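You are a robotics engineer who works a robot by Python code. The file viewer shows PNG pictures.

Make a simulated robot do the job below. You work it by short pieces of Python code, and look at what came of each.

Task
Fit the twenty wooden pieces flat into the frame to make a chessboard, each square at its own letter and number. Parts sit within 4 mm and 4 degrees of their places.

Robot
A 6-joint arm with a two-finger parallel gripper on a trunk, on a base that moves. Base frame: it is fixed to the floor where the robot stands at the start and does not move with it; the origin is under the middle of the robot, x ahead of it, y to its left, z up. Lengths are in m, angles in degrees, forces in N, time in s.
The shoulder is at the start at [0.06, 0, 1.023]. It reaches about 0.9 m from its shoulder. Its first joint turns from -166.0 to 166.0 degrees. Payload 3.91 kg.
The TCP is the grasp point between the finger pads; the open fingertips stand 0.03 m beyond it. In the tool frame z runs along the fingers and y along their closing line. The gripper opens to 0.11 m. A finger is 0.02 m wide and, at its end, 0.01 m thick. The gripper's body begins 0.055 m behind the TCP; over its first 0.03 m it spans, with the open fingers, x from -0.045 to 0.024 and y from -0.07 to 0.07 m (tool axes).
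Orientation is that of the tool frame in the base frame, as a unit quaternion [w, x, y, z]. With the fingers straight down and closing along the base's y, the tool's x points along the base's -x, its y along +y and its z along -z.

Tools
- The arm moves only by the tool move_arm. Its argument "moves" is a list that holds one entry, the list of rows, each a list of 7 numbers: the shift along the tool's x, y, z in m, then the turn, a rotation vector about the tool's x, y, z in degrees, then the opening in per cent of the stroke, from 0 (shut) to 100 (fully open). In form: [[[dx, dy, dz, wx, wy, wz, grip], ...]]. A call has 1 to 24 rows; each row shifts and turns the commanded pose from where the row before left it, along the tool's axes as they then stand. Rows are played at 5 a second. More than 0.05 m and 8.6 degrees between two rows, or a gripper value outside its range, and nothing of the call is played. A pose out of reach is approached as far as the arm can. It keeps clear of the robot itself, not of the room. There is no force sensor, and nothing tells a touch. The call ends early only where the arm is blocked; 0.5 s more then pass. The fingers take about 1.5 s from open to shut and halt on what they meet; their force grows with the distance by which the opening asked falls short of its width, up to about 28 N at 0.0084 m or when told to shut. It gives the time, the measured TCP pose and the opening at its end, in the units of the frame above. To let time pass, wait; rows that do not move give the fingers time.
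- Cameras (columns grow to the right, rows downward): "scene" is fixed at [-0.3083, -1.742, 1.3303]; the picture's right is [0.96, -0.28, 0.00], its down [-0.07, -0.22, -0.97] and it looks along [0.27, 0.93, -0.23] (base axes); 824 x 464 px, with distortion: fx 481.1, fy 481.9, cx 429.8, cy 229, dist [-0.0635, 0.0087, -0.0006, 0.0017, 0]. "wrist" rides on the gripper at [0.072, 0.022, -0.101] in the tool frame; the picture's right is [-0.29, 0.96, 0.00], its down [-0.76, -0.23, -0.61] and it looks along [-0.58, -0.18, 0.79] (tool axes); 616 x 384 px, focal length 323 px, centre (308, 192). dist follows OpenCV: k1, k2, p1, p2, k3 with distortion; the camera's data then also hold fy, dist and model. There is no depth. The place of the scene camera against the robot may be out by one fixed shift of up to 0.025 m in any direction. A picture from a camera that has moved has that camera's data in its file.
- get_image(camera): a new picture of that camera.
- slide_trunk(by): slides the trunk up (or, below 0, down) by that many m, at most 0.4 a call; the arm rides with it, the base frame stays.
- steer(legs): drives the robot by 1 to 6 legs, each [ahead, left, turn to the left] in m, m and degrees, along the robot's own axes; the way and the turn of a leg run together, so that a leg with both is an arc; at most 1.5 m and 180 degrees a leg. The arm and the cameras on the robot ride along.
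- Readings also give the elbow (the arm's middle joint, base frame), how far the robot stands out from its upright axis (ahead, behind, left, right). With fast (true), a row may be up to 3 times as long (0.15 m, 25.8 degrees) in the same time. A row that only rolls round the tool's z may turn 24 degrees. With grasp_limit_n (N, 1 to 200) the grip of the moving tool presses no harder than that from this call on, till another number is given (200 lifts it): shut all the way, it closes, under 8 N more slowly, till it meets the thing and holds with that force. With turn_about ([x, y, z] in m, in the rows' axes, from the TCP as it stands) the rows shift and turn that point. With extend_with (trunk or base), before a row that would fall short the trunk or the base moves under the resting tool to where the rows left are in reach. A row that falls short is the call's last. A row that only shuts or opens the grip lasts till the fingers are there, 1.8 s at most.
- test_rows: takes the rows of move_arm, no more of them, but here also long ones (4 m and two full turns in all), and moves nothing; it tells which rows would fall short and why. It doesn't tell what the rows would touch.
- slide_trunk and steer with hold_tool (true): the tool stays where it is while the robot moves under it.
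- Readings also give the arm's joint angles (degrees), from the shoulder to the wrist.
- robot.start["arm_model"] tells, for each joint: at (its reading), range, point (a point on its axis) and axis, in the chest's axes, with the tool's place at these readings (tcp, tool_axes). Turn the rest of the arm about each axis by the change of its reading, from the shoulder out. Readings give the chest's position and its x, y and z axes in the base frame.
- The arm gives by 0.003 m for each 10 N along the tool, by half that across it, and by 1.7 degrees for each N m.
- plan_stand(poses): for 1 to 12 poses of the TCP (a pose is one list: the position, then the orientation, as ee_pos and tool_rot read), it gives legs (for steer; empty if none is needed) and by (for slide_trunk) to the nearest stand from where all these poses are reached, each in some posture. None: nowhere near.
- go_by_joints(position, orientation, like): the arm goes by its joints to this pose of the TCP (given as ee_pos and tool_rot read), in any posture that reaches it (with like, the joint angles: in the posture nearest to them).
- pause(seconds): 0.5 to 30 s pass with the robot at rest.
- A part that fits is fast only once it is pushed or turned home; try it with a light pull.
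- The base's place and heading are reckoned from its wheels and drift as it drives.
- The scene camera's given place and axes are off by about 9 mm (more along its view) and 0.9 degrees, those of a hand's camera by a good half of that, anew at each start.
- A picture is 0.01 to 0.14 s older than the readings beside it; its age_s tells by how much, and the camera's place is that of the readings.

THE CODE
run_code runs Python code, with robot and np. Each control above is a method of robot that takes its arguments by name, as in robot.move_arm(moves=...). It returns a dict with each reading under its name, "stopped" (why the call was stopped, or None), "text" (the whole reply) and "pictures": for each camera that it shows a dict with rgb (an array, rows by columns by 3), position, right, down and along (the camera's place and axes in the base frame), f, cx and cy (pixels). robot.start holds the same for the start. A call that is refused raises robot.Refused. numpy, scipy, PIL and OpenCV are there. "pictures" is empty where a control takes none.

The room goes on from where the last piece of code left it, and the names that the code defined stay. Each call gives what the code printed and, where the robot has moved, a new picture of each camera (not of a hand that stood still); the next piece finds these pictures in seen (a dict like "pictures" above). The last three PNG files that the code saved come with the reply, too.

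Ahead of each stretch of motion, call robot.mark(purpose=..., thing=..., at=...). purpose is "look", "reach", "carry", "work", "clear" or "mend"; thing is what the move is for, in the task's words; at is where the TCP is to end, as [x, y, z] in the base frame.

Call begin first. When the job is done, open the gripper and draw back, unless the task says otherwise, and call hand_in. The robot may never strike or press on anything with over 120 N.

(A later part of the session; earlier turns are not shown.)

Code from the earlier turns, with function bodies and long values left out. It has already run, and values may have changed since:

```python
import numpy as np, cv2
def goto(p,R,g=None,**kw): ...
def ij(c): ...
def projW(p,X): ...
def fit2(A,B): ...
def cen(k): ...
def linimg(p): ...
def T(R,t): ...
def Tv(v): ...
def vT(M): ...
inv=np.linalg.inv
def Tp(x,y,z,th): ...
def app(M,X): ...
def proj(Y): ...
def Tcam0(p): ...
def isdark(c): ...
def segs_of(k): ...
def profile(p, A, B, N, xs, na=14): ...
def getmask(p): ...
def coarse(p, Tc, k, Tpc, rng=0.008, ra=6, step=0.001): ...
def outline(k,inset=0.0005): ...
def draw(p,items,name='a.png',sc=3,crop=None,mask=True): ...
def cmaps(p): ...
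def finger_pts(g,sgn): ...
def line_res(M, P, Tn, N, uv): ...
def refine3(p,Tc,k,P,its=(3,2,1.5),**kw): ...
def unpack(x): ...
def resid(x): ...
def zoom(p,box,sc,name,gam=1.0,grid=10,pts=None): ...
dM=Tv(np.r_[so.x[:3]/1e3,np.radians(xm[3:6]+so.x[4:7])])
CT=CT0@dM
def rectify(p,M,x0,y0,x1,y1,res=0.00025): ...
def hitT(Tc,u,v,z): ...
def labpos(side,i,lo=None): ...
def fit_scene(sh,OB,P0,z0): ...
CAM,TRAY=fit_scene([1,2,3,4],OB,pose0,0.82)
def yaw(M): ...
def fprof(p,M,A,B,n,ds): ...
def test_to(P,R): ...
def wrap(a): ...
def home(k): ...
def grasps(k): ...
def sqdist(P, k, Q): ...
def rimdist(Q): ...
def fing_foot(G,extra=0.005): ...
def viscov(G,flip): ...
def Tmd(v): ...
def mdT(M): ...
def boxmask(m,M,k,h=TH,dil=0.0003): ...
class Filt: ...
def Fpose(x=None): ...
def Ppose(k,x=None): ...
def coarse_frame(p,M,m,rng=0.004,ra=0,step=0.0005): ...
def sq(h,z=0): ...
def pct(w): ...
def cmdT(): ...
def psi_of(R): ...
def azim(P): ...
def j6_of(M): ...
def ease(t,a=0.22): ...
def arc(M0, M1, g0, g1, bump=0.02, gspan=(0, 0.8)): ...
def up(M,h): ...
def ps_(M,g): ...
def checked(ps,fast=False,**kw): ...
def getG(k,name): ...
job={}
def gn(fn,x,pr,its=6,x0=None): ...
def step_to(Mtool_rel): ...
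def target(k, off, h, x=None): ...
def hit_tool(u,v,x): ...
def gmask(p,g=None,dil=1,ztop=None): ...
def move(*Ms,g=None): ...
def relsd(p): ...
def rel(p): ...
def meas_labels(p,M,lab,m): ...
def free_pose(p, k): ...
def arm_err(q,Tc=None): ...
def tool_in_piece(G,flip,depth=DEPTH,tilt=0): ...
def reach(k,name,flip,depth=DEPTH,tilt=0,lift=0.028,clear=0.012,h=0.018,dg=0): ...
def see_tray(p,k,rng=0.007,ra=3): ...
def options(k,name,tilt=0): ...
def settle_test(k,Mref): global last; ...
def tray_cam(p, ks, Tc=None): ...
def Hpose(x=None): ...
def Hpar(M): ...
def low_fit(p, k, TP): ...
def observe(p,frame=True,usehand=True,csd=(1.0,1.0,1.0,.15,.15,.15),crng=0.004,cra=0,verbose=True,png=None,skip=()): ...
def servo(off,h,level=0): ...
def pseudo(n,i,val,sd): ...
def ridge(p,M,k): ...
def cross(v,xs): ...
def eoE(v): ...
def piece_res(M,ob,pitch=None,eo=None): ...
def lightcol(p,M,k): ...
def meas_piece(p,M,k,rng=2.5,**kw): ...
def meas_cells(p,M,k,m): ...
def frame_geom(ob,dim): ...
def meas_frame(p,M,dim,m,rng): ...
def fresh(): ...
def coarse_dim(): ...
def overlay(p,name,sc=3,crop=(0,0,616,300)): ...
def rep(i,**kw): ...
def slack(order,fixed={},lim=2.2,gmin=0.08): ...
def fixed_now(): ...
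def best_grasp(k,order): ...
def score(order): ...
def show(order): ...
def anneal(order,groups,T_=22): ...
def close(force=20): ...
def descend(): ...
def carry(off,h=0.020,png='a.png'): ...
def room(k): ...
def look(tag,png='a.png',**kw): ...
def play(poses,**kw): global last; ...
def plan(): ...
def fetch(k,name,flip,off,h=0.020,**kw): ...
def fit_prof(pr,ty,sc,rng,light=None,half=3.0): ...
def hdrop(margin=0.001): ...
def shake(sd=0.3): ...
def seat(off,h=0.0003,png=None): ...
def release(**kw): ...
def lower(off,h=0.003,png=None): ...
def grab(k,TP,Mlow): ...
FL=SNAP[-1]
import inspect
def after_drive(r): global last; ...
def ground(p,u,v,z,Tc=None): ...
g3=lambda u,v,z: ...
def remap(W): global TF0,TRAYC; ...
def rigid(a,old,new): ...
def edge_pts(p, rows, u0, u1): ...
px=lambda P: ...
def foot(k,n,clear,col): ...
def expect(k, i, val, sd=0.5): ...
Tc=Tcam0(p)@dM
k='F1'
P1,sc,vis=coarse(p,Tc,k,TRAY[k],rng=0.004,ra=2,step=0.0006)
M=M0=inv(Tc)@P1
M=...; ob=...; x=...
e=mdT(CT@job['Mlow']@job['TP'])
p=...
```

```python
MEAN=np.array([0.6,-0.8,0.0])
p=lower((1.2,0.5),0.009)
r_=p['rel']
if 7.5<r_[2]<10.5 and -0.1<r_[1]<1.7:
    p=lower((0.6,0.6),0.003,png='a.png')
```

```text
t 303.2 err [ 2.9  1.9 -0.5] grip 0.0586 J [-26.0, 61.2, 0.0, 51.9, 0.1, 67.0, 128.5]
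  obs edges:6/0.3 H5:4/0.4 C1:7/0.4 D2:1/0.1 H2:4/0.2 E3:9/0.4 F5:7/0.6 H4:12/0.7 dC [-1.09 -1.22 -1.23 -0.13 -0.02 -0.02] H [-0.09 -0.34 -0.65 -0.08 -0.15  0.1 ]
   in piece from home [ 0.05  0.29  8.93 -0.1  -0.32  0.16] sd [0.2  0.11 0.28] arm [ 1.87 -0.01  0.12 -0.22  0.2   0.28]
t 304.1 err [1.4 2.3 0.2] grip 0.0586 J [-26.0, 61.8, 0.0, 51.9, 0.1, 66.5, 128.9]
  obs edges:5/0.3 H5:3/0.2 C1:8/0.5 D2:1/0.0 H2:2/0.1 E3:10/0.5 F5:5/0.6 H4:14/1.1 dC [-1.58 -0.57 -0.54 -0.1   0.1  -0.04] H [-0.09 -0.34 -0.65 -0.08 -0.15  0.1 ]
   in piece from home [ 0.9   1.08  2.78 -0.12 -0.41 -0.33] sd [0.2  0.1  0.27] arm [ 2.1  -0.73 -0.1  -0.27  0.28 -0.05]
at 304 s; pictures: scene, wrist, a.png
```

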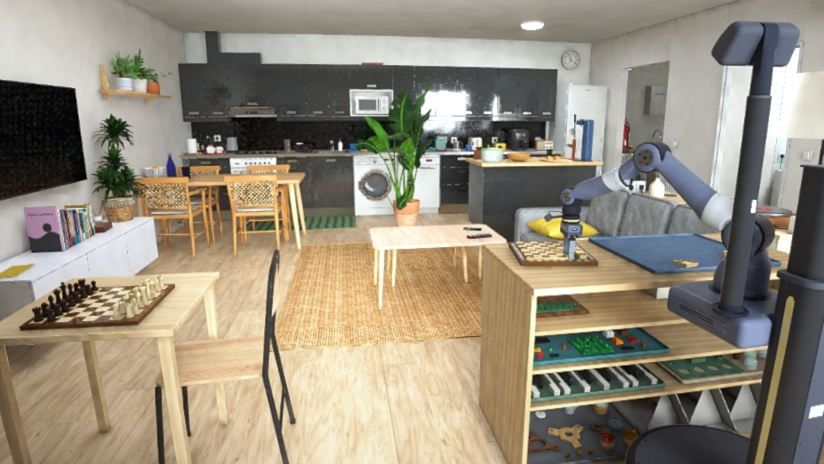

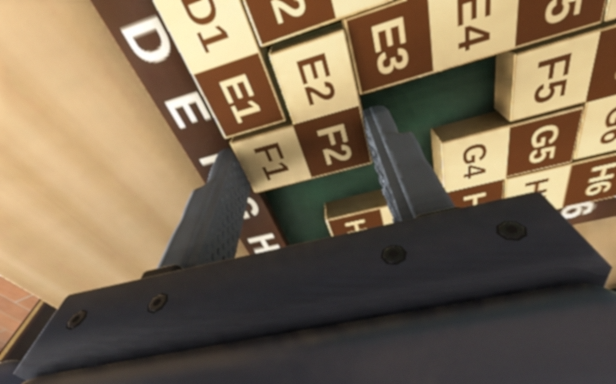

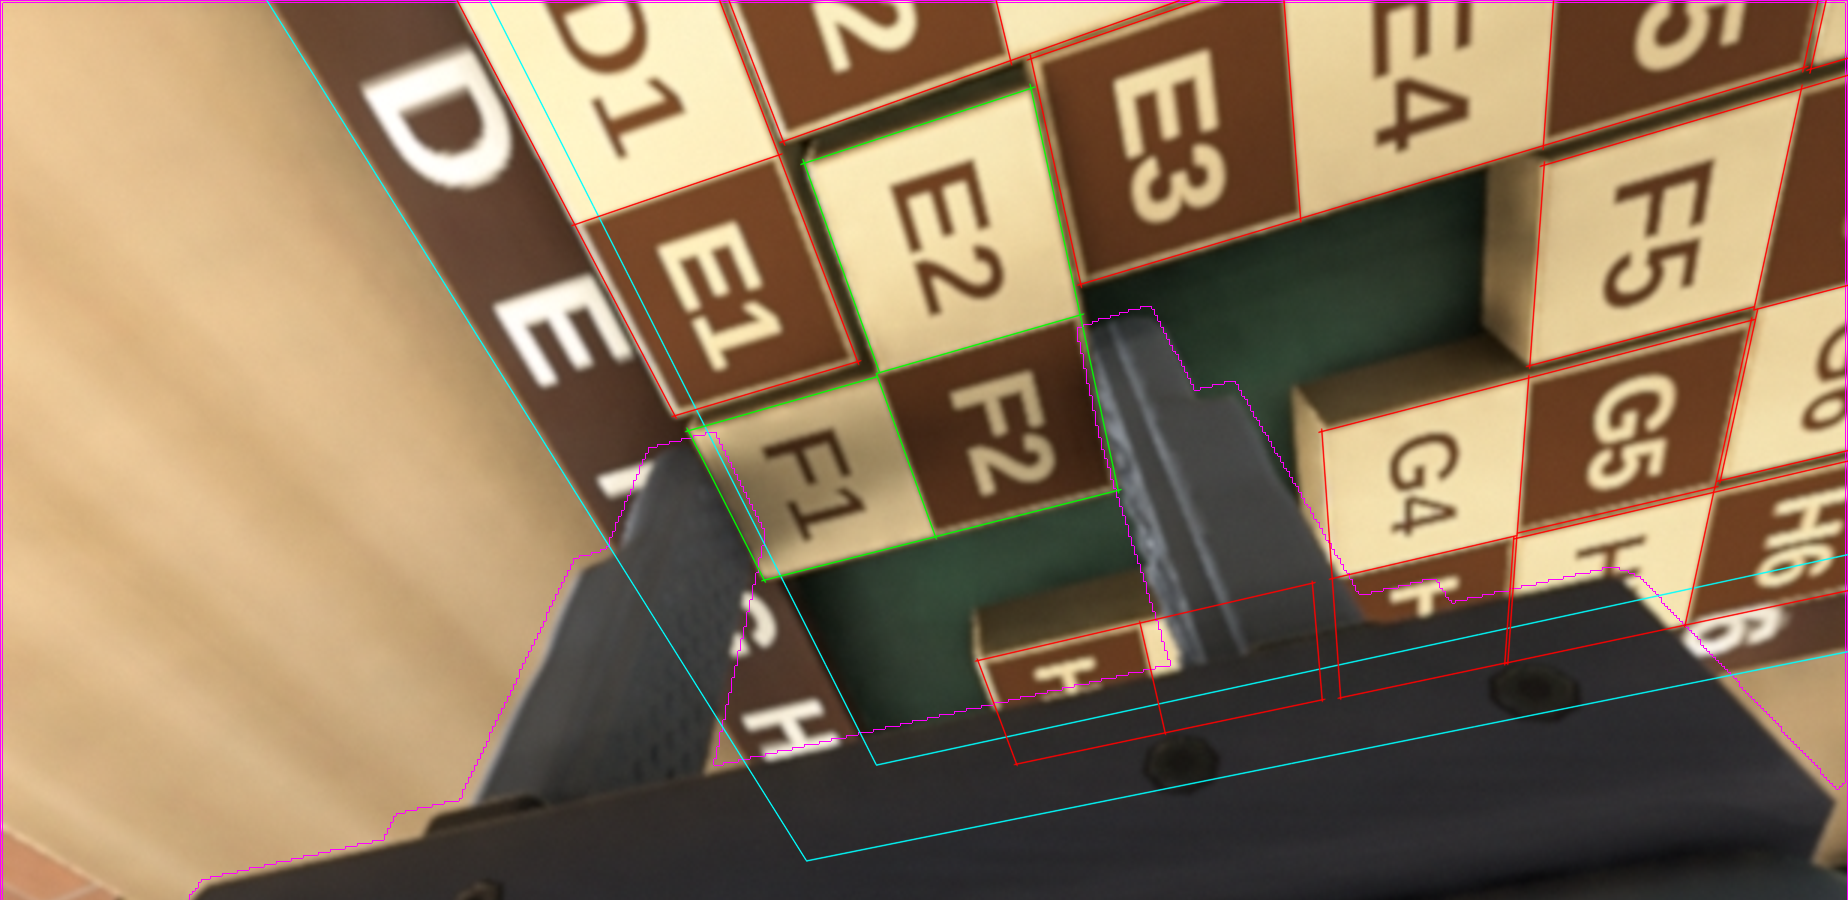

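```python
FL.noise('C1',[.7,.2,.2]);p=seat((-1.5,-0.6),0.0004)
if abs(p['rel'][2])<1.4 and np.abs(p['rel'][:2]).max()<2.3 and p['rel'][0]<-0.7:
    print(release(png='a.png'));print(room('G1'))
```

```text
t 304.8 err [ 1.3  1.5 -0.4] grip 0.0586 J [-26.3, 62.0, 0.0, 51.9, 0.0, 66.3, 128.8]
  !! piece moved in the hand? 19 [ 0.56 -0.12 -1.17 -0.85 -0.12 -0.33]
  obs edges:6/0.4 H5:2/0.1 C1:5/0.2 H2:2/0.1 E3:13/0.5 F5:5/0.8 H4:13/1.0 dC [-0.65 -1.55 -1.26  0.05  0.   -0.09] H [-0.09 -0.34 -0.65 -0.08 -0.15  0.1 ]
   down piece from home [-1.8  -0.73  1.04 -0.02 -0.31  0.21] sd [0.27 0.14 0.3 ] arm [ 1.91 -0.72  0.5  -0.26  0.13  0.16]
t 305.4 err [ 0.5  1.6 -0.2] grip 0.0667 J [-26.3, 62.0, 0.0, 51.9, 0.1, 66.2, 128.7]
  obs edges:4/0.3 H5:2/0.1 C1:8/0.3 D2:1/0.0 H2:2/0.1 E3:13/0.5 F5:5/0.8 H4:9/0.9 F1:12/0.2 dC [-0.57 -0.39 -0.39 -0.07  0.09 -0.05] 
  laid F1 [-1.55 -0.77  0.05] free fit [-1.1  -0.83 -0.75 -1.27 -0.06 -0.19] sd z,tilt [0.43 0.54 0.49] 20 0.39 zp [8.03] arm [ 1.71 -0.48 -0.42 -0.12  0.19  0.16]
  all {'F8': [0.8, 0.6, -0.0], 'H5': [0.8, 0.9, 0.1], 'A1': [-1.0, -0.8, -0.3], 'C1': [-1.1, -0.9, 0.1], 'B2': [0.7, -1.1, -0.1], 'D2': [-1.3, -0.9, 0.6], 'A3': [-0.4, -0.3, 0.0], 'H2': [0.2, -0.8, -0.1], 'E6': [-1.3, 1.1, -0.2], 'B4': [-1.5, -1.1, -0.1], 'A5': [-0.8, -1.2, -0.0], 'B7': [-1.2, 1.0, -0.2], 'D7': [0.5, 0.7, -0.3], 'A7': [-0.3, 0.3, -0.6], 'E3': [-1.7, 1.3, 0.0], 'F5': [-0.2, 1.1, 0.1], 'H4': [0.8, 1.5, 0.0], 'F1': [-1.6, -0.8, 0.0]} [120.05 146.08   6.56   1.09]
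True
(array([[-2.37271488,  0.7       ],
       [-0.7       ,  0.07366998]]), array([[ -2.37271488,   1.02613641],
       [-99.        ,   0.07366998]]))
at 305 s; pictures: scene, wrist, a.png
```

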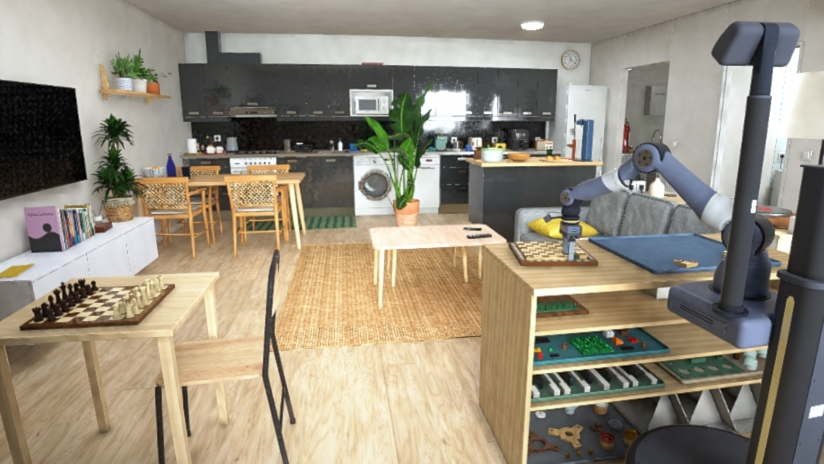

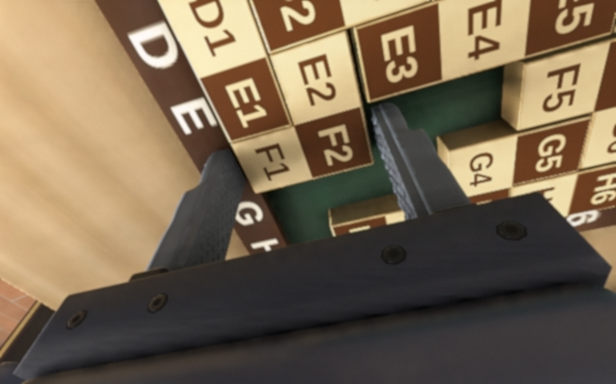

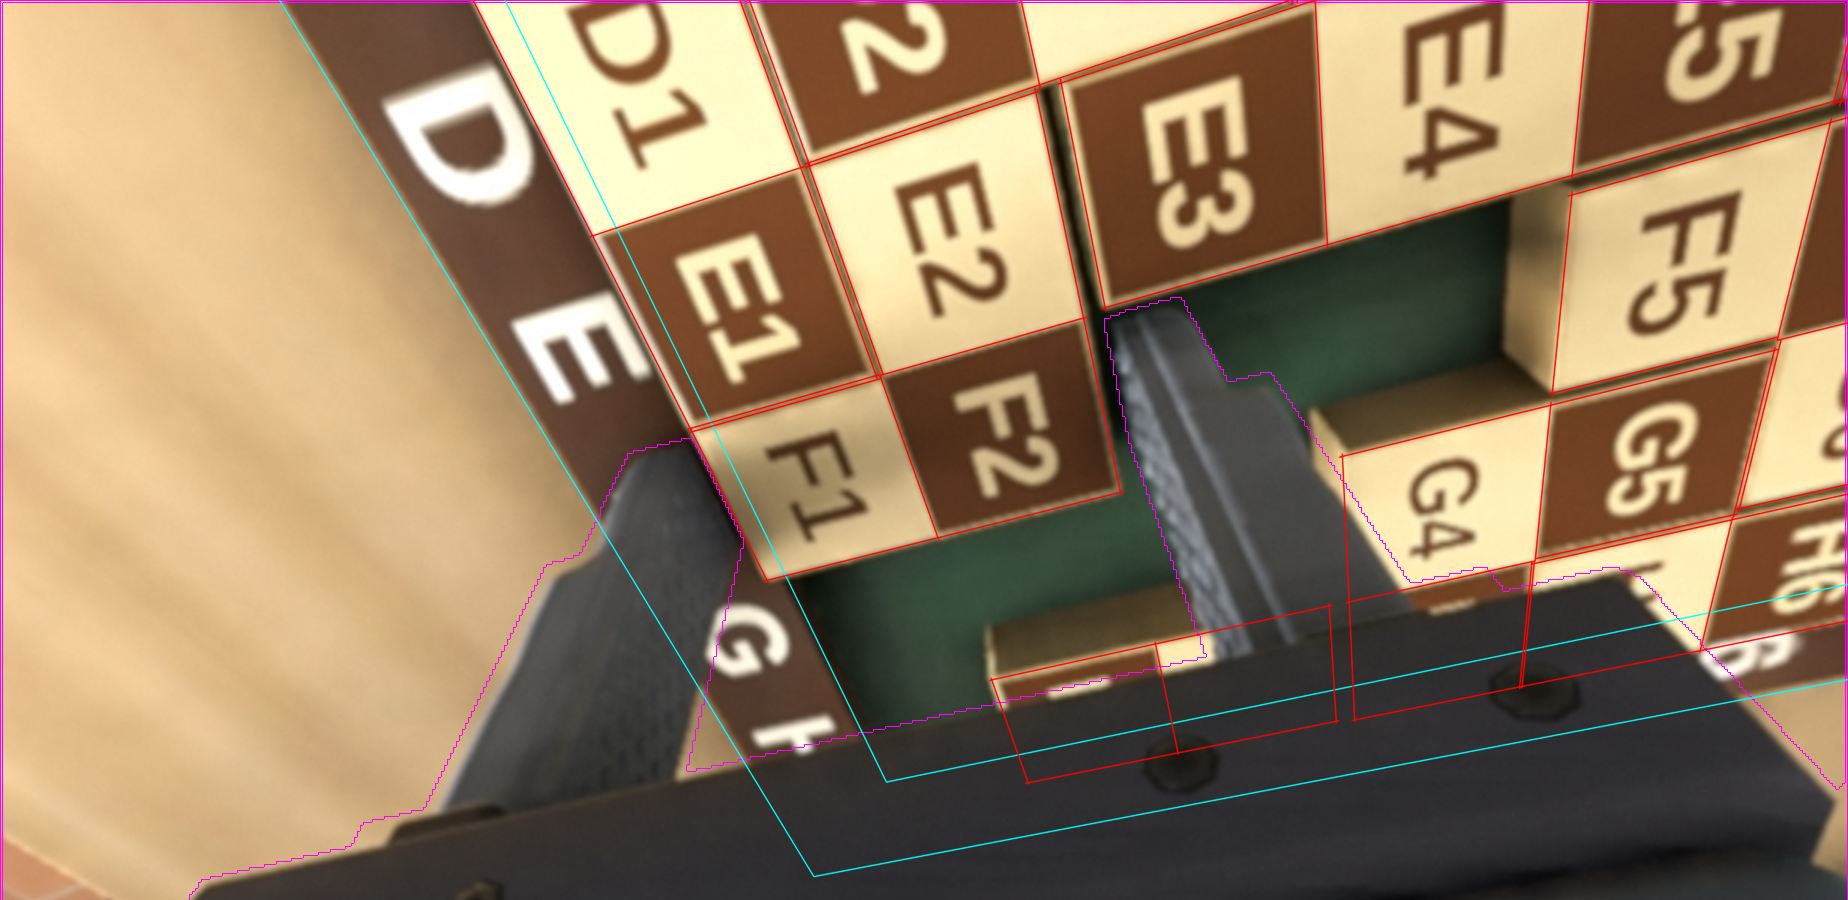

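```python
options('G1','y:G1+G2',0)
BIAS=np.array([-0.0005,-0.0008,0.0])
p=reach('G1','y:G1+G2',1,depth=0.0053,tilt=0)
p=descend();e=mdT(CT@job['Mlow']@job['TP'])
if e[2]<1.5:
    _=close()
    p=carry((-0.7,-2.3),0.020);print(room('G1')[1].round(2).tolist(),hdrop())
```

```text
G1 y:G1+G2 flip 0 j6 now 129 pick -49 place 127 wrist dist 0.588 0.583 vis 15 0.29
G1 y:G1+G2 flip 1 j6 now 129 pick 131 place -53 wrist dist 0.588 0.583 vis 15 0.15
t 310.4 err [0.6 1.9 1.7] grip 0.0705 J [43.1, 58.5, 0.0, 55.4, 0.0, 66.2, 131.7]
  tray G1 score 0.98 vis 1.00 n 26 rms 0.23 world shift [ 0.5 -1.2  0. ] 0.0
t 311.4 err [-0.4  0.2  0.1] grip 0.0705 J [43.4, 60.2, 0.0, 56.9, 0.0, 62.9, 131.3]
  low n 26 rms 0.30 tool-frame error [ 0.87 -0.2  -0.88  0.02  0.07 -0.15]
t 312.6 err [2.  1.  2.6] grip 0.0588 J [43.4, 60.3, 0.0, 56.6, 0.0, 63.3, 131.0]
  obs held:22/0.9  H [ 0.3  -0.25 -0.71 -0.11  0.01 -0.04]
t 318.1 err [ 1.6  3.1 -0.1] grip 0.0588 J [-24.0, 57.4, 0.0, 57.5, 0.2, 65.1, -53.0]
  obs held:22/1.1 edges:8/0.5 labels:6/0.4 F8:7/0.5 H5:10/0.7 C1:4/0.2 H2:9/0.2 E6:4/0.5 D7:2/3.1 E3:2/0.3 F5:9/0.8 H4:20/0.7 F1:6/0.5 dC [-1.46 -0.34 -0.47  0.01 -0.    0.04] H [ 0.52 -0.18 -0.95 -0.22 -0.04  0.03]
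   hover piece from home [ 0.04 -1.92 20.25 -0.42  0.2  -0.45] sd [0.19 0.1  0.28] arm [ 0.72 -1.43  0.01  0.34  0.2  -0.38]
[[-2.64, 0.82], [-99.0, -0.07]] 0.007254825319017109
at 318 s; pictures: scene, wrist, a.png
```

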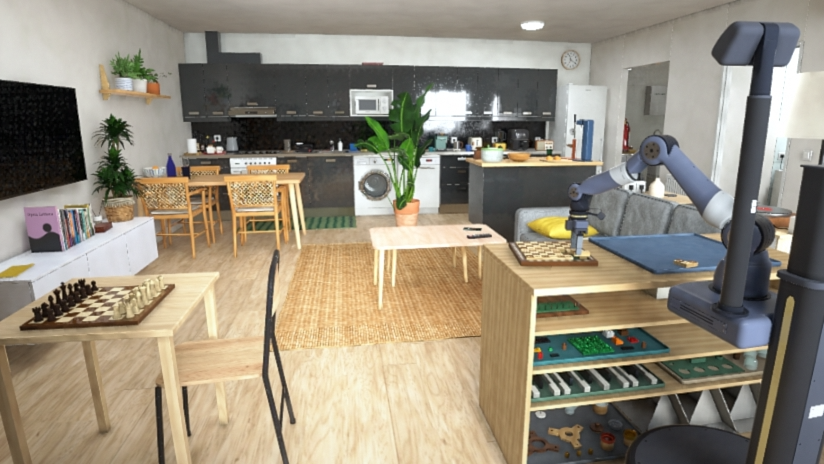

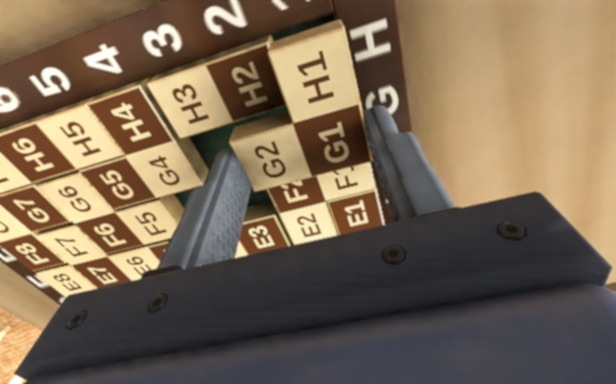

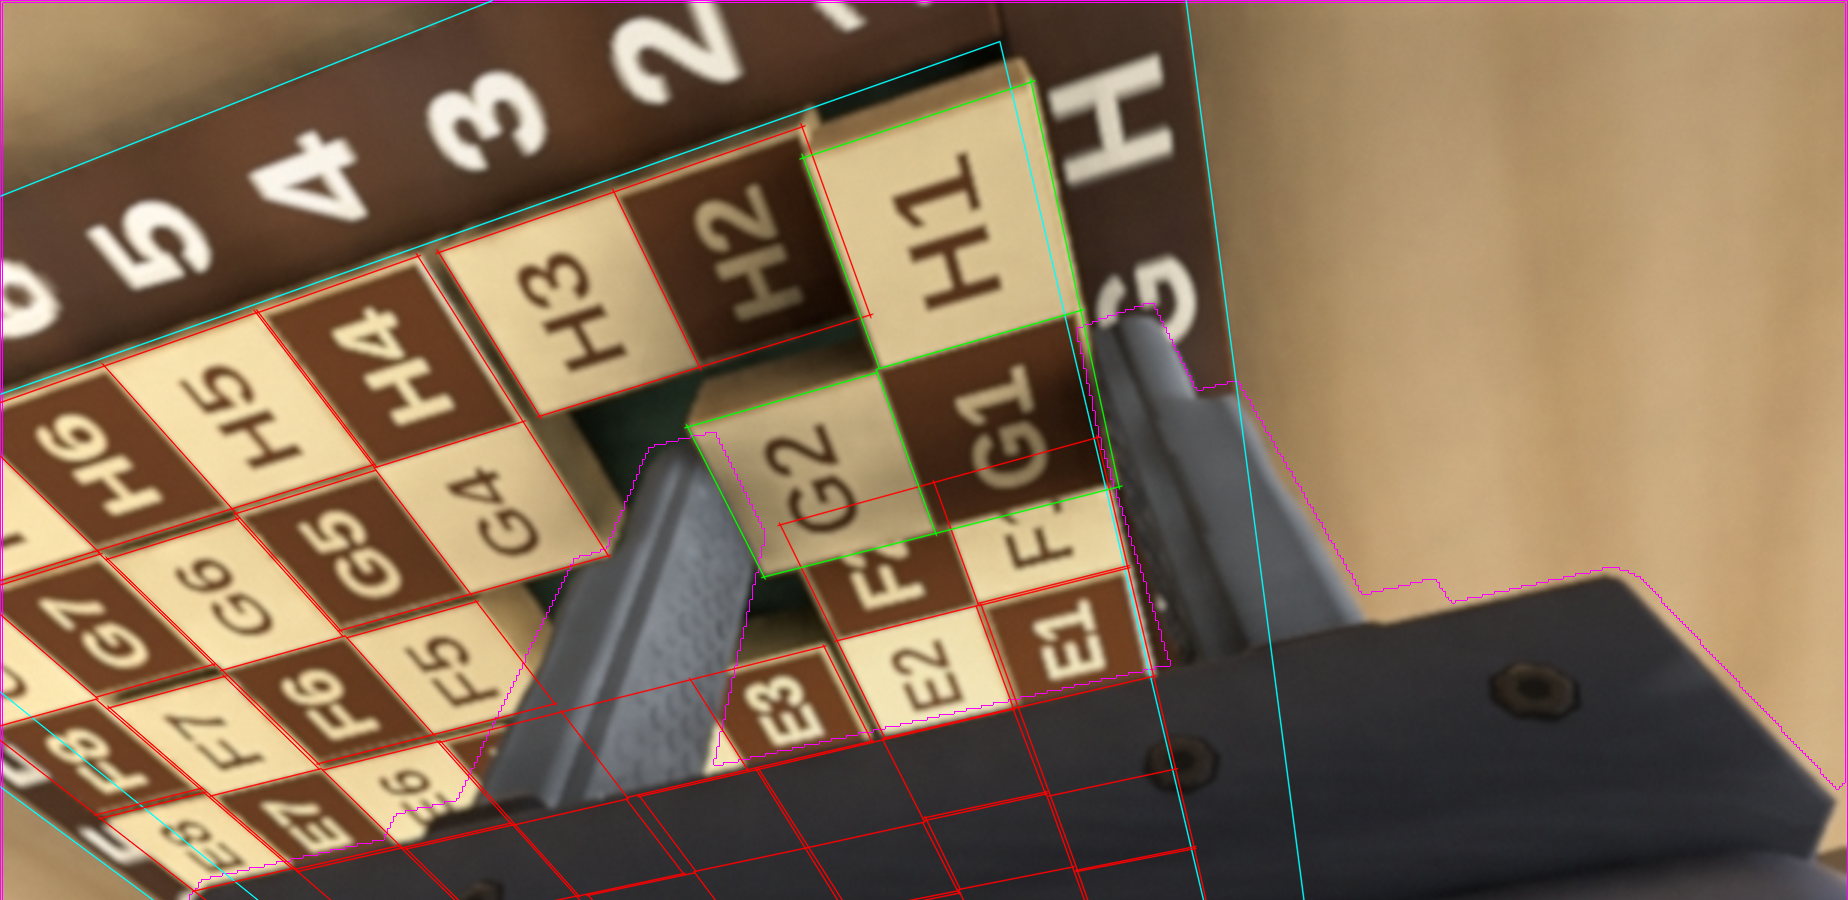

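```python
p=lower((-0.9,-2.0),0.0092)
r_=p['rel']
if 7.6<r_[2]<10.8:
    move(servo((-0.8,0.6),0.0088));FL.noise('H2',[.3,.8,.4]);p=look('side',png=None);r_=p['rel']
    if r_[1]>0.0 and r_[0]<0.1:
        p=lower((-0.8,0.5),0.003,png='a.png')
```

```text
t 319.0 err [1.1 2.3 1.2] grip 0.0588 J [-24.1, 58.3, 0.0, 57.7, 0.2, 64.1, -53.4]
  obs edges:7/0.7 labels:4/0.4 F8:5/0.4 H5:8/0.6 C1:1/0.1 H2:10/0.3 E6:4/0.4 D7:2/1.6 E3:2/0.2 F5:9/0.7 H4:20/0.8 F1:5/0.7 dC [-0.33 -0.7  -0.61 -0.01 -0.    0.12] H [ 0.52 -0.18 -0.95 -0.22 -0.04  0.03]
   in piece from home [-0.18 -2.39  9.78 -0.45  0.13  0.03] sd [0.18 0.1  0.27] arm [ 0.11 -1.06  0.57  0.3   0.26 -0.34]
t 319.6 err [ 1.3  0.5 -0.6] grip 0.0588 J [-23.9, 58.7, 0.0, 57.1, 0.2, 64.3, -53.6]
  obs edges:8/0.6 labels:6/1.0 F8:5/0.3 H5:8/0.6 H2:8/0.5 E6:2/0.2 D7:2/1.5 E3:1/0.2 F5:9/0.8 H4:20/0.8 F1:4/0.4 dC [-0.25 -1.02 -0.27 -0.01 -0.01  0.07] H [ 0.52 -0.18 -0.95 -0.22 -0.04  0.03]
   side piece from home [-0.09  0.31  8.24 -0.49  0.15  0.05] sd [0.18 0.1  0.27] arm [-0.41 -1.34  0.08  0.34  0.29 -0.29]
t 320.7 err [ 1.2  2.5 -0.8] grip 0.0588 J [-24.0, 59.5, 0.0, 56.7, 0.2, 63.9, -53.5]
  obs edges:8/0.3 labels:6/0.6 F8:6/0.3 H5:8/0.6 H2:7/1.3 E6:2/0.2 D7:2/0.8 E3:1/0.2 F5:9/1.0 H4:20/0.8 F1:9/0.4 dC [-1.34 -0.26 -1.04 -0.07  0.06  0.11] H [ 0.52 -0.18 -0.95 -0.22 -0.04  0.03]
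   in piece from home [-1.55  1.26  2.37 -0.48  0.15  0.06] sd [0.17 0.09 0.26] arm [ 0.62 -0.96 -0.62  0.33  0.27 -0.22]
at 321 s; pictures: scene, wrist, a.png
```

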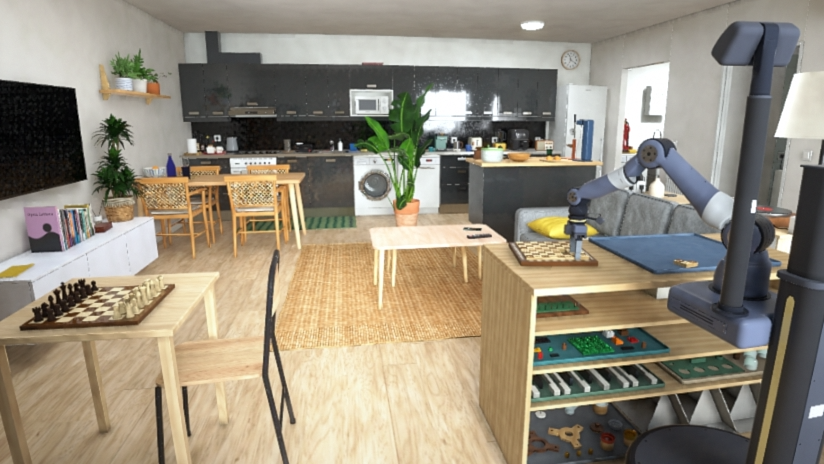

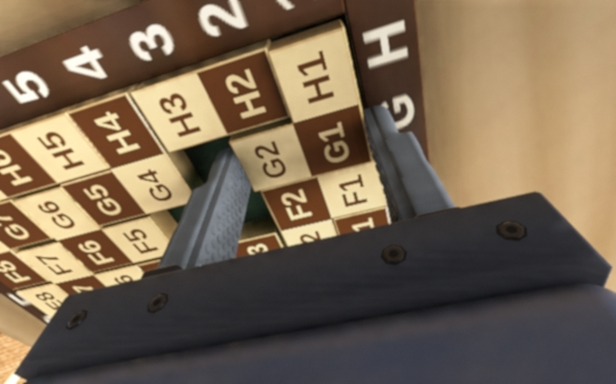

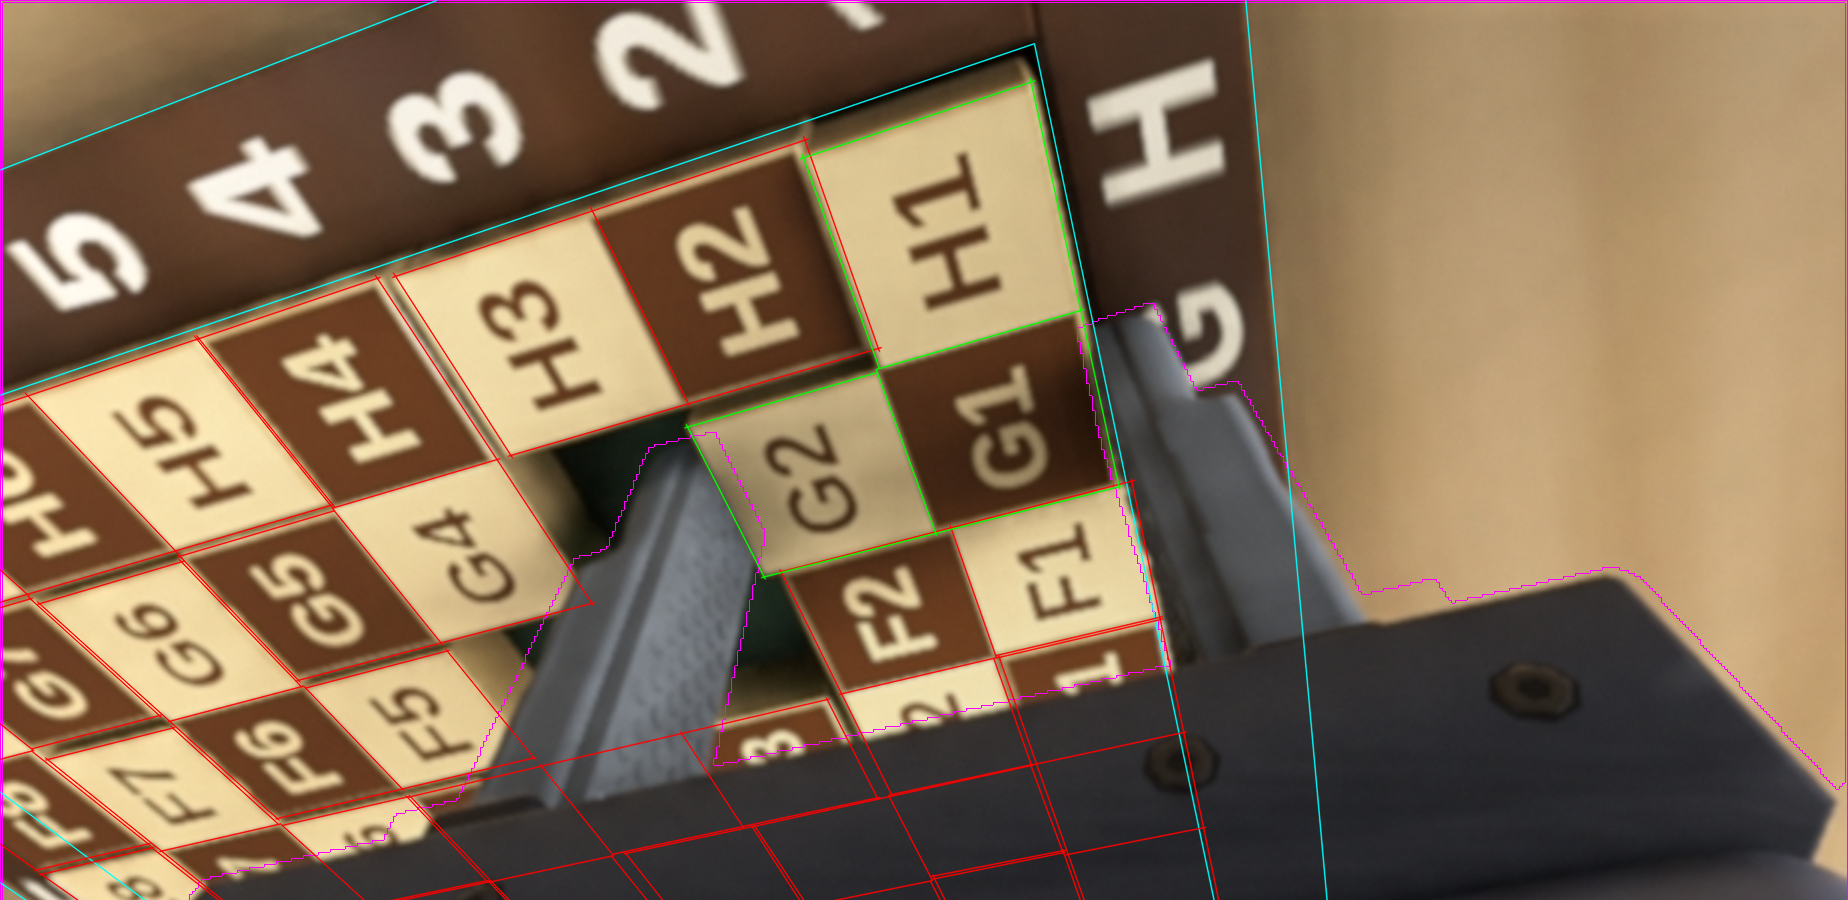

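```python
FL.noise('H2',[.3,.8,.4]);p=seat((-0.3,-0.6),0.0004)
if abs(p['rel'][2])<1.4 and np.abs(p['rel'][:2]).max()<2.3 and p['rel'][1]<0.1:
    print(release(png='a.png'));print(room('F4'))
    for n in ('x:F4','x:F3+G3','y:F4+F3','y:G3'): options('F4',n,0)
```

```text
t 321.4 err [0.6 1.1 0.7] grip 0.0588 J [-24.0, 59.2, 0.0, 57.5, 0.2, 63.4, -53.5]
  obs edges:7/0.5 labels:6/0.8 F8:5/0.2 H5:8/0.5 H2:10/0.3 E6:2/0.1 D7:2/0.5 E3:1/0.1 F5:9/0.9 H4:20/0.8 F1:9/0.3 dC [ 0.35 -0.32 -1.21 -0.09  0.05  0.05] H [ 0.52 -0.18 -0.95 -0.22 -0.04  0.03]
   down piece from home [-0.5  -0.83  1.45 -0.43  0.22  0.06] sd [0.18 0.1  0.28] arm [ 0.64 -0.64  0.36  0.34  0.2  -0.16]
at 321 s; pictures: scene, wrist
```

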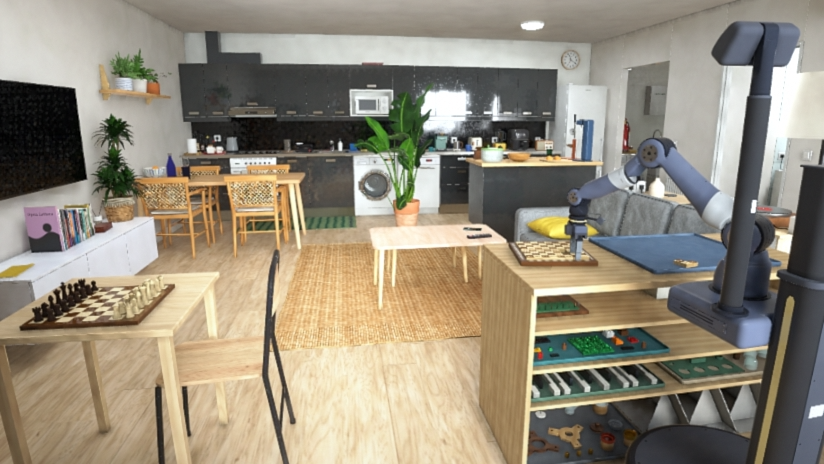

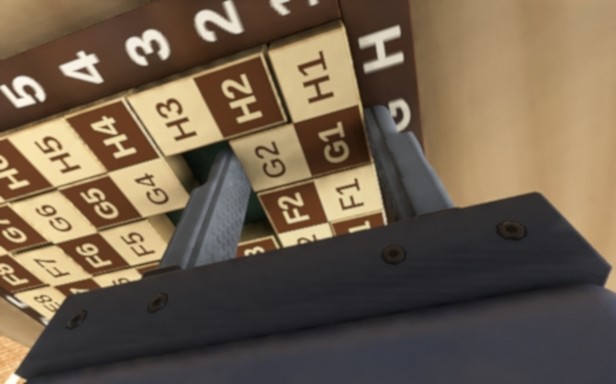

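```python
print(release(png='a.png'));print(room('F4'))
for n in ('x:F4','x:F3+G3','y:F4+F3','y:G3'): options('F4',n,0)
```

```text
t 321.9 err [0.4 0.8 0.6] grip 0.0665 J [-24.0, 59.2, 0.0, 57.4, 0.1, 63.5, -53.4]
  obs edges:6/0.5 labels:6/0.6 F8:5/0.1 H5:8/0.6 H2:14/0.5 E6:2/0.0 D7:2/0.5 E3:1/0.2 F5:8/0.7 H4:17/0.7 F1:13/0.4 G1:15/0.5 dC [ 0.4  -0.27 -1.02 -0.07 -0.    0.03] 
  laid G1 [-0.23 -0.99 -0.21] free fit [ 0.04 -1.11  0.69  0.96 -0.66 -0.29] sd z,tilt [0.36 0.57 0.63] 21 0.32 zp [8.05] arm [ 0.5  -0.32  0.09  0.26  0.29 -0.16]
  all {'F8': [0.9, 0.7, -0.1], 'H5': [0.7, 0.7, -0.2], 'A1': [-0.9, -0.8, -0.3], 'C1': [-1.4, -1.0, 0.1], 'B2': [0.7, -1.1, -0.1], 'D2': [-1.3, -1.0, 0.6], 'A3': [-0.4, -0.3, 0.0], 'H2': [-0.0, 0.8, -0.2], 'E6': [-1.6, 0.9, -0.4], 'B4': [-1.5, -1.1, -0.1], 'A5': [-0.8, -1.3, -0.1], 'B7': [-1.2, 0.9, -0.2], 'D7': [0.5, 0.6, 0.5], 'A7': [-0.3, 0.3, -0.5], 'E3': [-1.9, 1.2, 0.0], 'F5': [-0.4, 0.8, 0.1], 'H4': [0.6, 1.3, 0.1], 'F1': [-1.7, -0.9, -0.0], 'G1': [-0.2, -1.0, -0.2]} [120.04 146.08   6.55   1.11]
True
(array([[-2.67528818,  0.82173987],
       [-1.74626316,  1.62705888]]), array([[-2.67528818,  0.82173987],
       [-1.74626316,  1.62705888]]))
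F4 x:F4 flip 0 j6 now -53 pick -27 place 35 wrist dist 0.417 0.662 vis 13 0.19
F4 x:F4 flip 1 j6 now -53 pick 153 place -145 wrist dist 0.417 0.662 vis 7 0.28
F4 x:F3+G3 flip 0 j6 now -53 pick -31 place 35 wrist dist 0.398 0.629 vis 13 0.46
F4 x:F3+G3 flip 1 j6 now -53 pick 149 place -145 wrist dist 0.398 0.629 vis 15 0.15
F4 y:F4+F3 flip 0 j6 now -53 pick 62 place 126 wrist dist 0.403 0.649 vis 15 0.30
F4 y:F4+F3 flip 1 j6 now -53 pick -118 place -54 wrist dist 0.403 0.649 vis 15 0.15
F4 y:G3 flip 0 j6 now -53 pick 57 place 124 wrist dist 0.406 0.620 vis 13 0.13
F4 y:G3 flip 1 j6 now -53 pick -123 place -56 wrist dist 0.406 0.620 vis 4 0.82
at 322 s; pictures: scene, wrist, a.png
```

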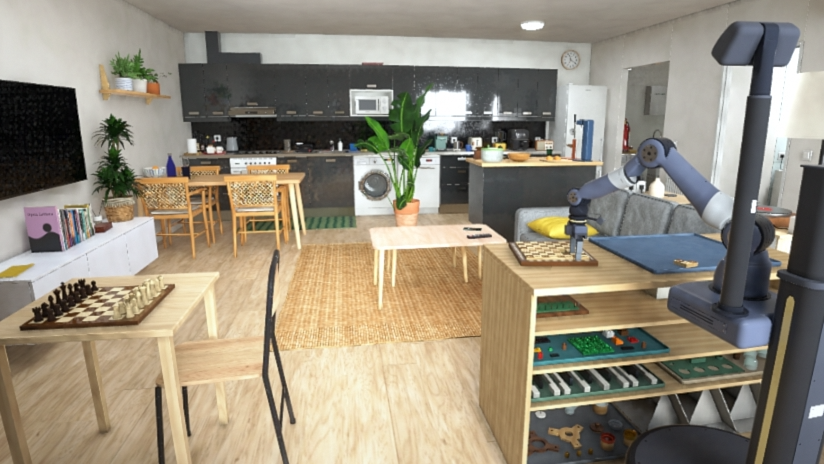

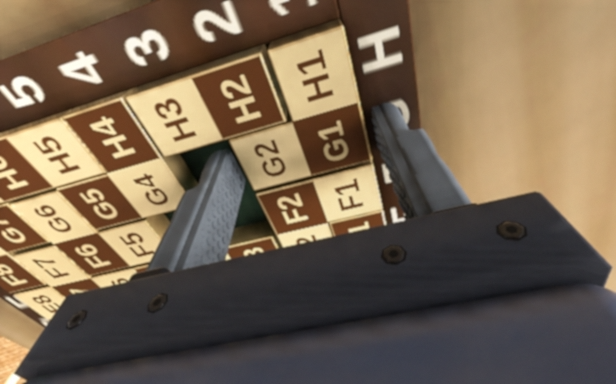

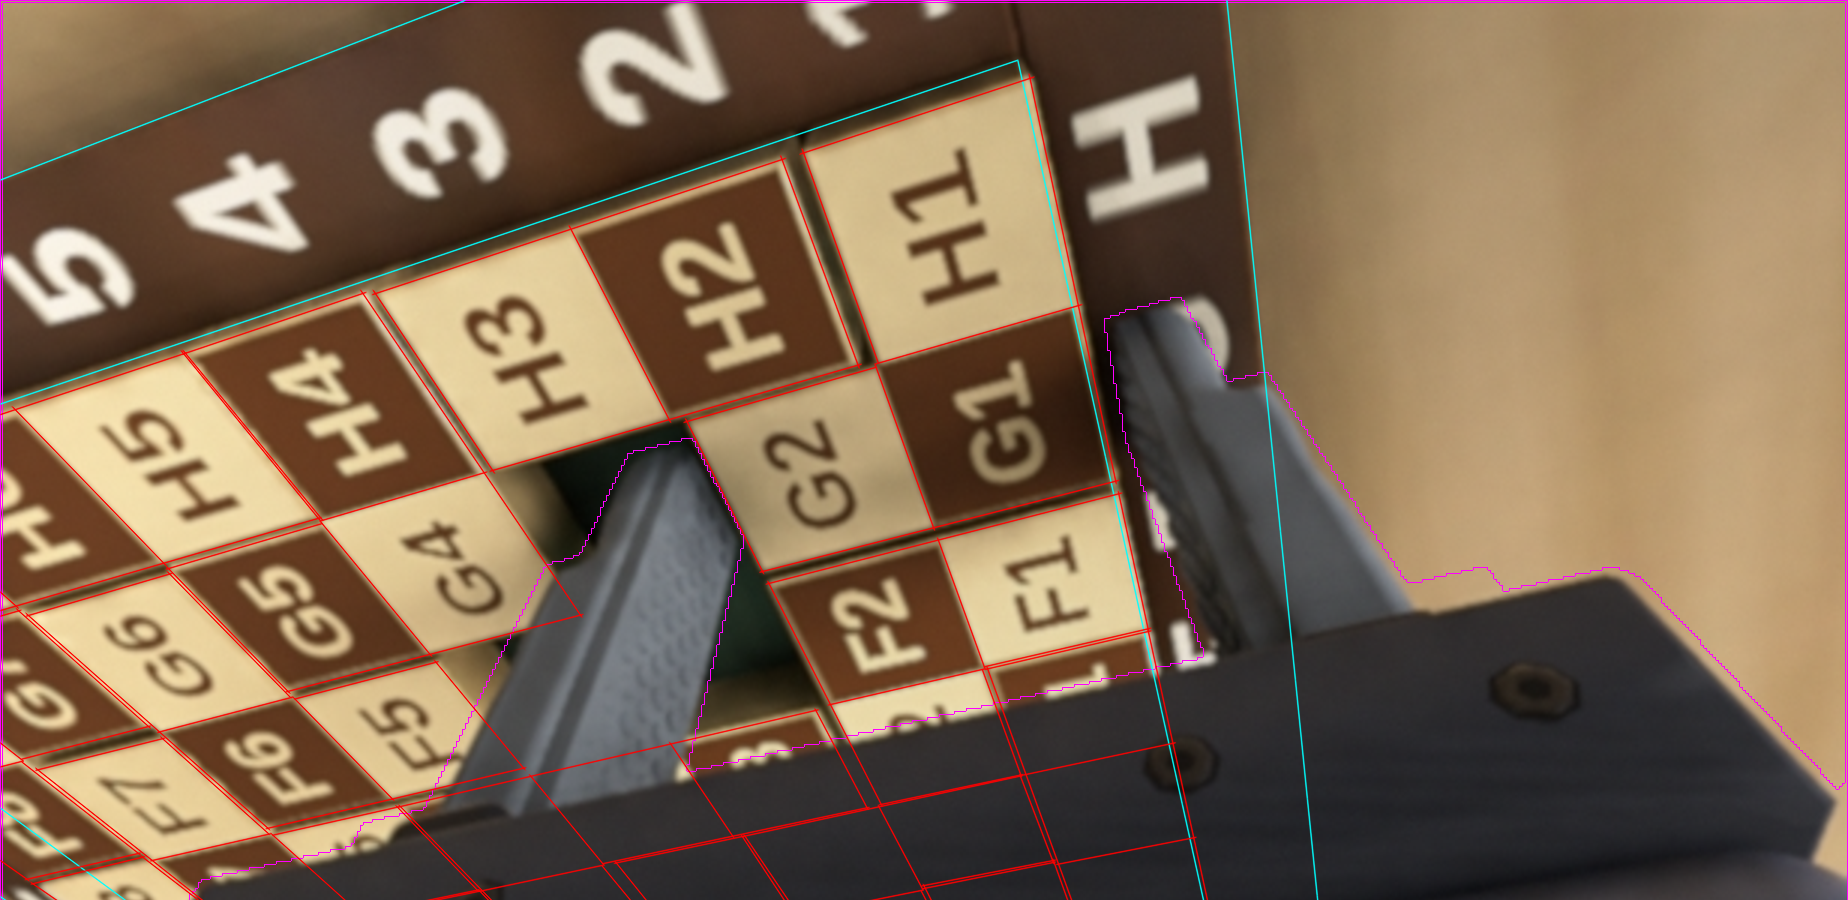

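```python
p=reach('F4','x:F3+G3',0,depth=0.0038,tilt=0)
p=descend();e=mdT(CT@job['Mlow']@job['TP'])
if e[2]<0.9:
    _=close()
    p=carry((-0.9,-0.05),0.020);print(room('F4')[1].round(2).tolist(),hdrop())
```

```text
t 325.7 err [-0.4  1.4 -1.2] grip 0.0706 J [21.1, 35.6, 0.0, 100.4, 0.0, 44.1, -31.2]
  tray F4 score 0.87 vis 1.00 n 22 rms 0.13 world shift [-0.1 -0.8 -0.2] -0.5
t 326.5 err [-0.   2.8  1.4] grip 0.0706 J [21.2, 38.7, 0.0, 100.4, 0.0, 41.1, -30.5]
  low n 20 rms 0.16 tool-frame error [ 1.66 -0.23  0.67  0.06 -0.19 -0.15]
t 327.5 err [ 0.2  1.  -0.1] grip 0.0588 J [21.3, 38.6, 0.0, 100.5, -0.1, 41.1, -30.5]
  obs held:14/0.5  H [ 0.91 -0.34  0.53 -0.07 -0.27  0.03]
t 331.7 err [ 0.8 -0.8 -0.7] grip 0.0584 J [-22.6, 65.0, 0.0, 41.8, 0.2, 73.5, 35.3]
  obs held:17/1.0 edges:7/0.1 B2:1/0.0 D2:10/0.5 H2:9/0.3 B4:15/0.7 A5:8/0.3 A7:1/0.3 E3:2/0.1 H4:5/0.4 F1:10/0.4 G1:10/0.6 dC [-0.51 -1.35 -0.41 -0.09 -0.01  0.09] H [ 0.88 -0.32  0.57 -0.   -0.44  0.01]
   hover piece from home [-1.87 -1.75 19.46  0.14  0.07 -0.11] sd [0.12 0.18 0.25] arm [ 0.    0.94 -0.43  0.24 -0.03 -0.12]
[[-2.69, 0.85], [-1.72, 1.63]] 0.004228775441780753
at 332 s; pictures: scene, wrist, a.png
```

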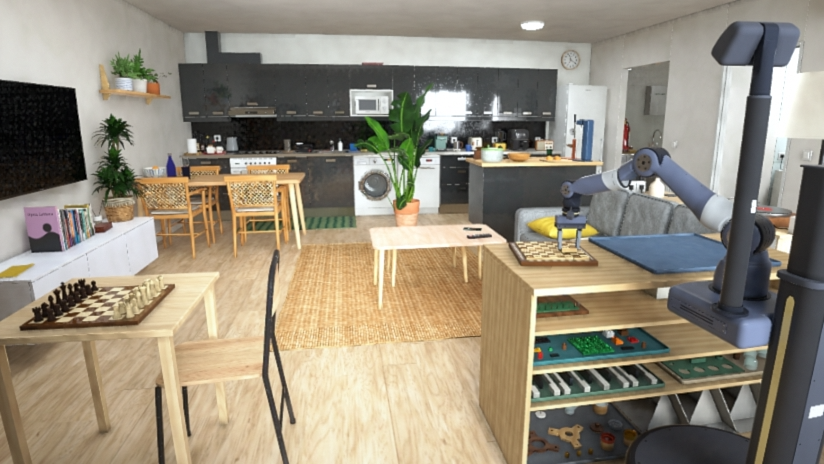

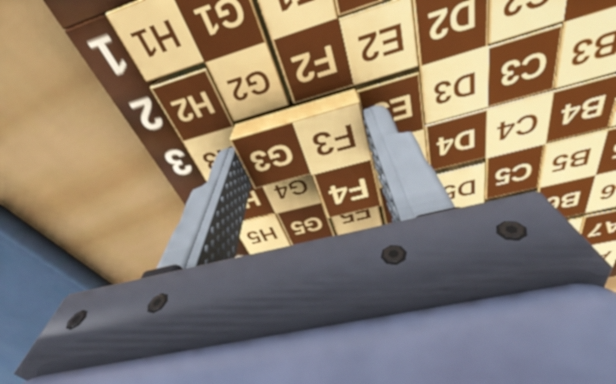

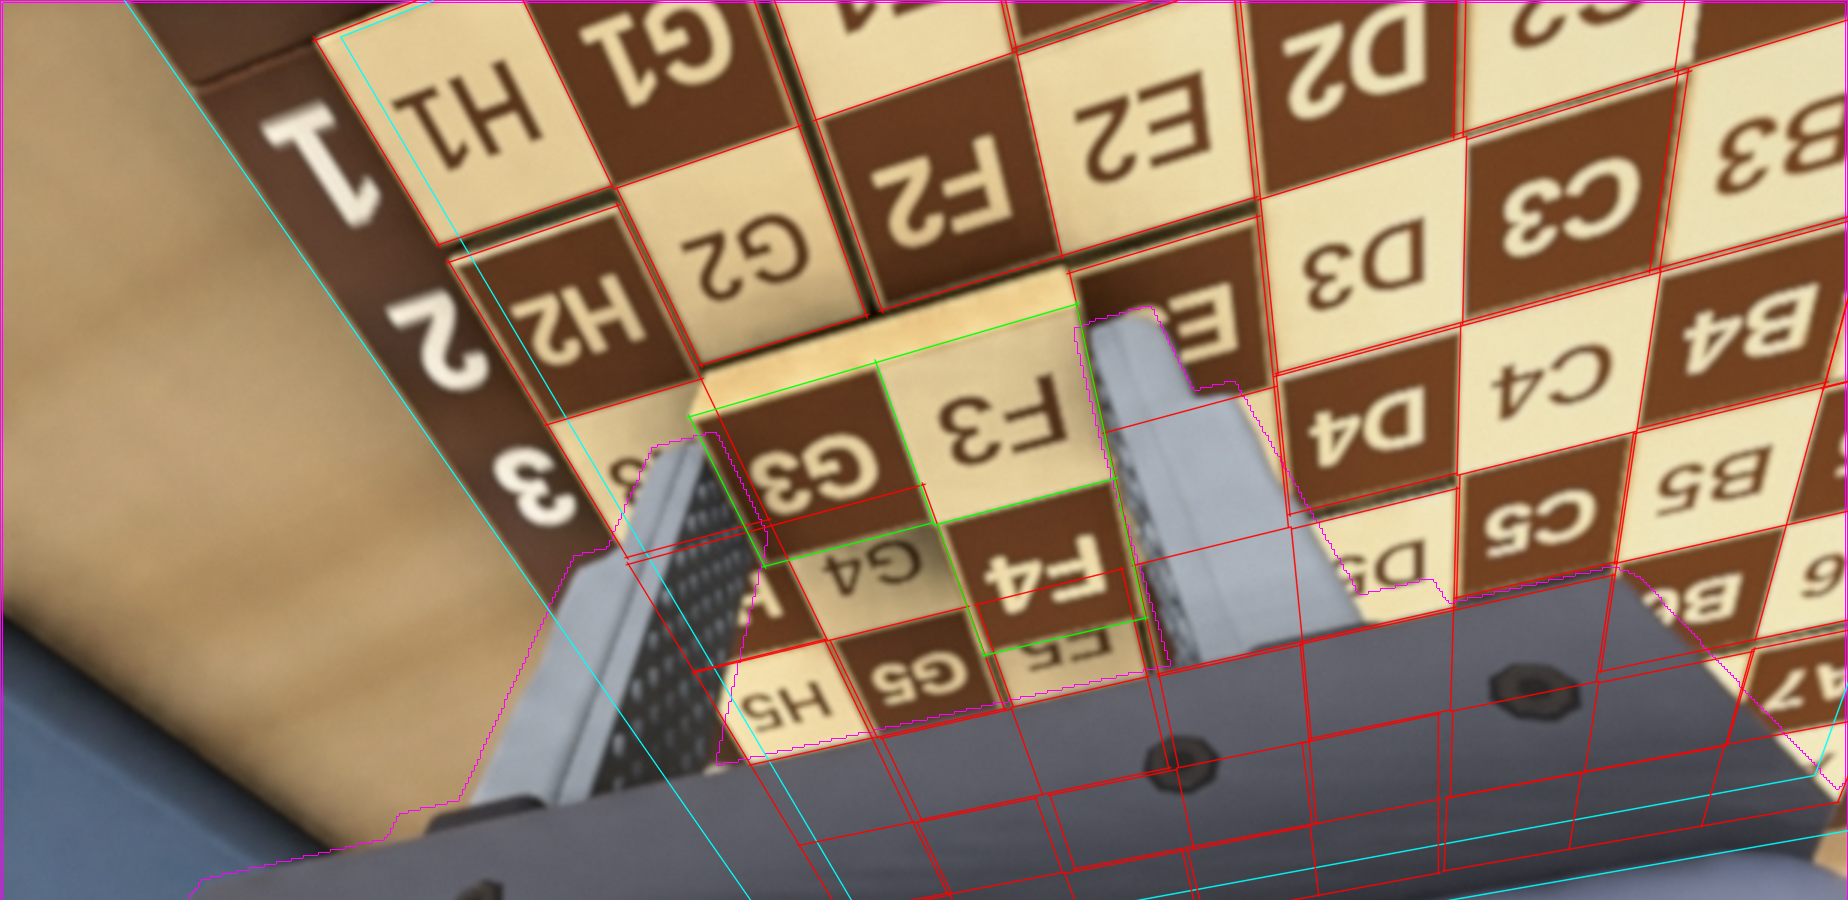

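```python
MEAN=np.array([0.3,-0.3,-0.2])
p=lower((-0.9,-0.05),0.0168)
r_=p['rel'];rm=room('F4')[1];print(rm.round(2).tolist())
if rm[0,0]+0.7<r_[0]<rm[0,1]-0.7 and rm[1,0]+0.7<r_[1]<rm[1,1]-0.7:
    p=lower((-0.9,-0.05),0.0063,png='a.png')
```

```text
t 332.5 err [-0.1  1.4 -0.2] grip 0.0584 J [-22.5, 65.4, 0.0, 41.4, 0.2, 73.4, 35.2]
  obs edges:7/0.1 B2:1/0.0 D2:10/0.5 H2:10/0.4 B4:12/0.5 A5:8/0.3 E3:2/0.1 H4:5/0.3 F1:10/0.3 G1:9/0.6 dC [-0.43 -0.55 -1.25 -0.11  0.02 -0.  ] H [ 0.88 -0.32  0.57 -0.   -0.44  0.01]
   in piece from home [-1.49 -0.28 17.07  0.13  0.07 -0.12] sd [0.12 0.18 0.25] arm [ 0.5   0.38 -0.09  0.26 -0.01 -0.24]
[[-2.68, 0.86], [-1.73, 1.62]]
t 333.2 err [1.2 0.7 1.3] grip 0.0584 J [-22.4, 66.3, 0.0, 41.6, 0.2, 72.5, 34.7]
  obs edges:7/0.2 D2:11/0.4 H2:10/0.3 B4:11/0.6 A5:3/0.1 E3:2/0.1 H4:5/0.4 F1:10/0.3 G1:9/0.6 dC [ 0.11  0.08  0.29 -0.02 -0.04  0.08] H [ 0.88 -0.32  0.57 -0.   -0.44  0.01]
   in piece from home [-0.85  0.11  6.06  0.08 -0.06  0.39] sd [0.11 0.18 0.24] arm [ 0.65  0.25 -0.28  0.18  0.1   0.15]
at 333 s; pictures: scene, wrist, a.png
```

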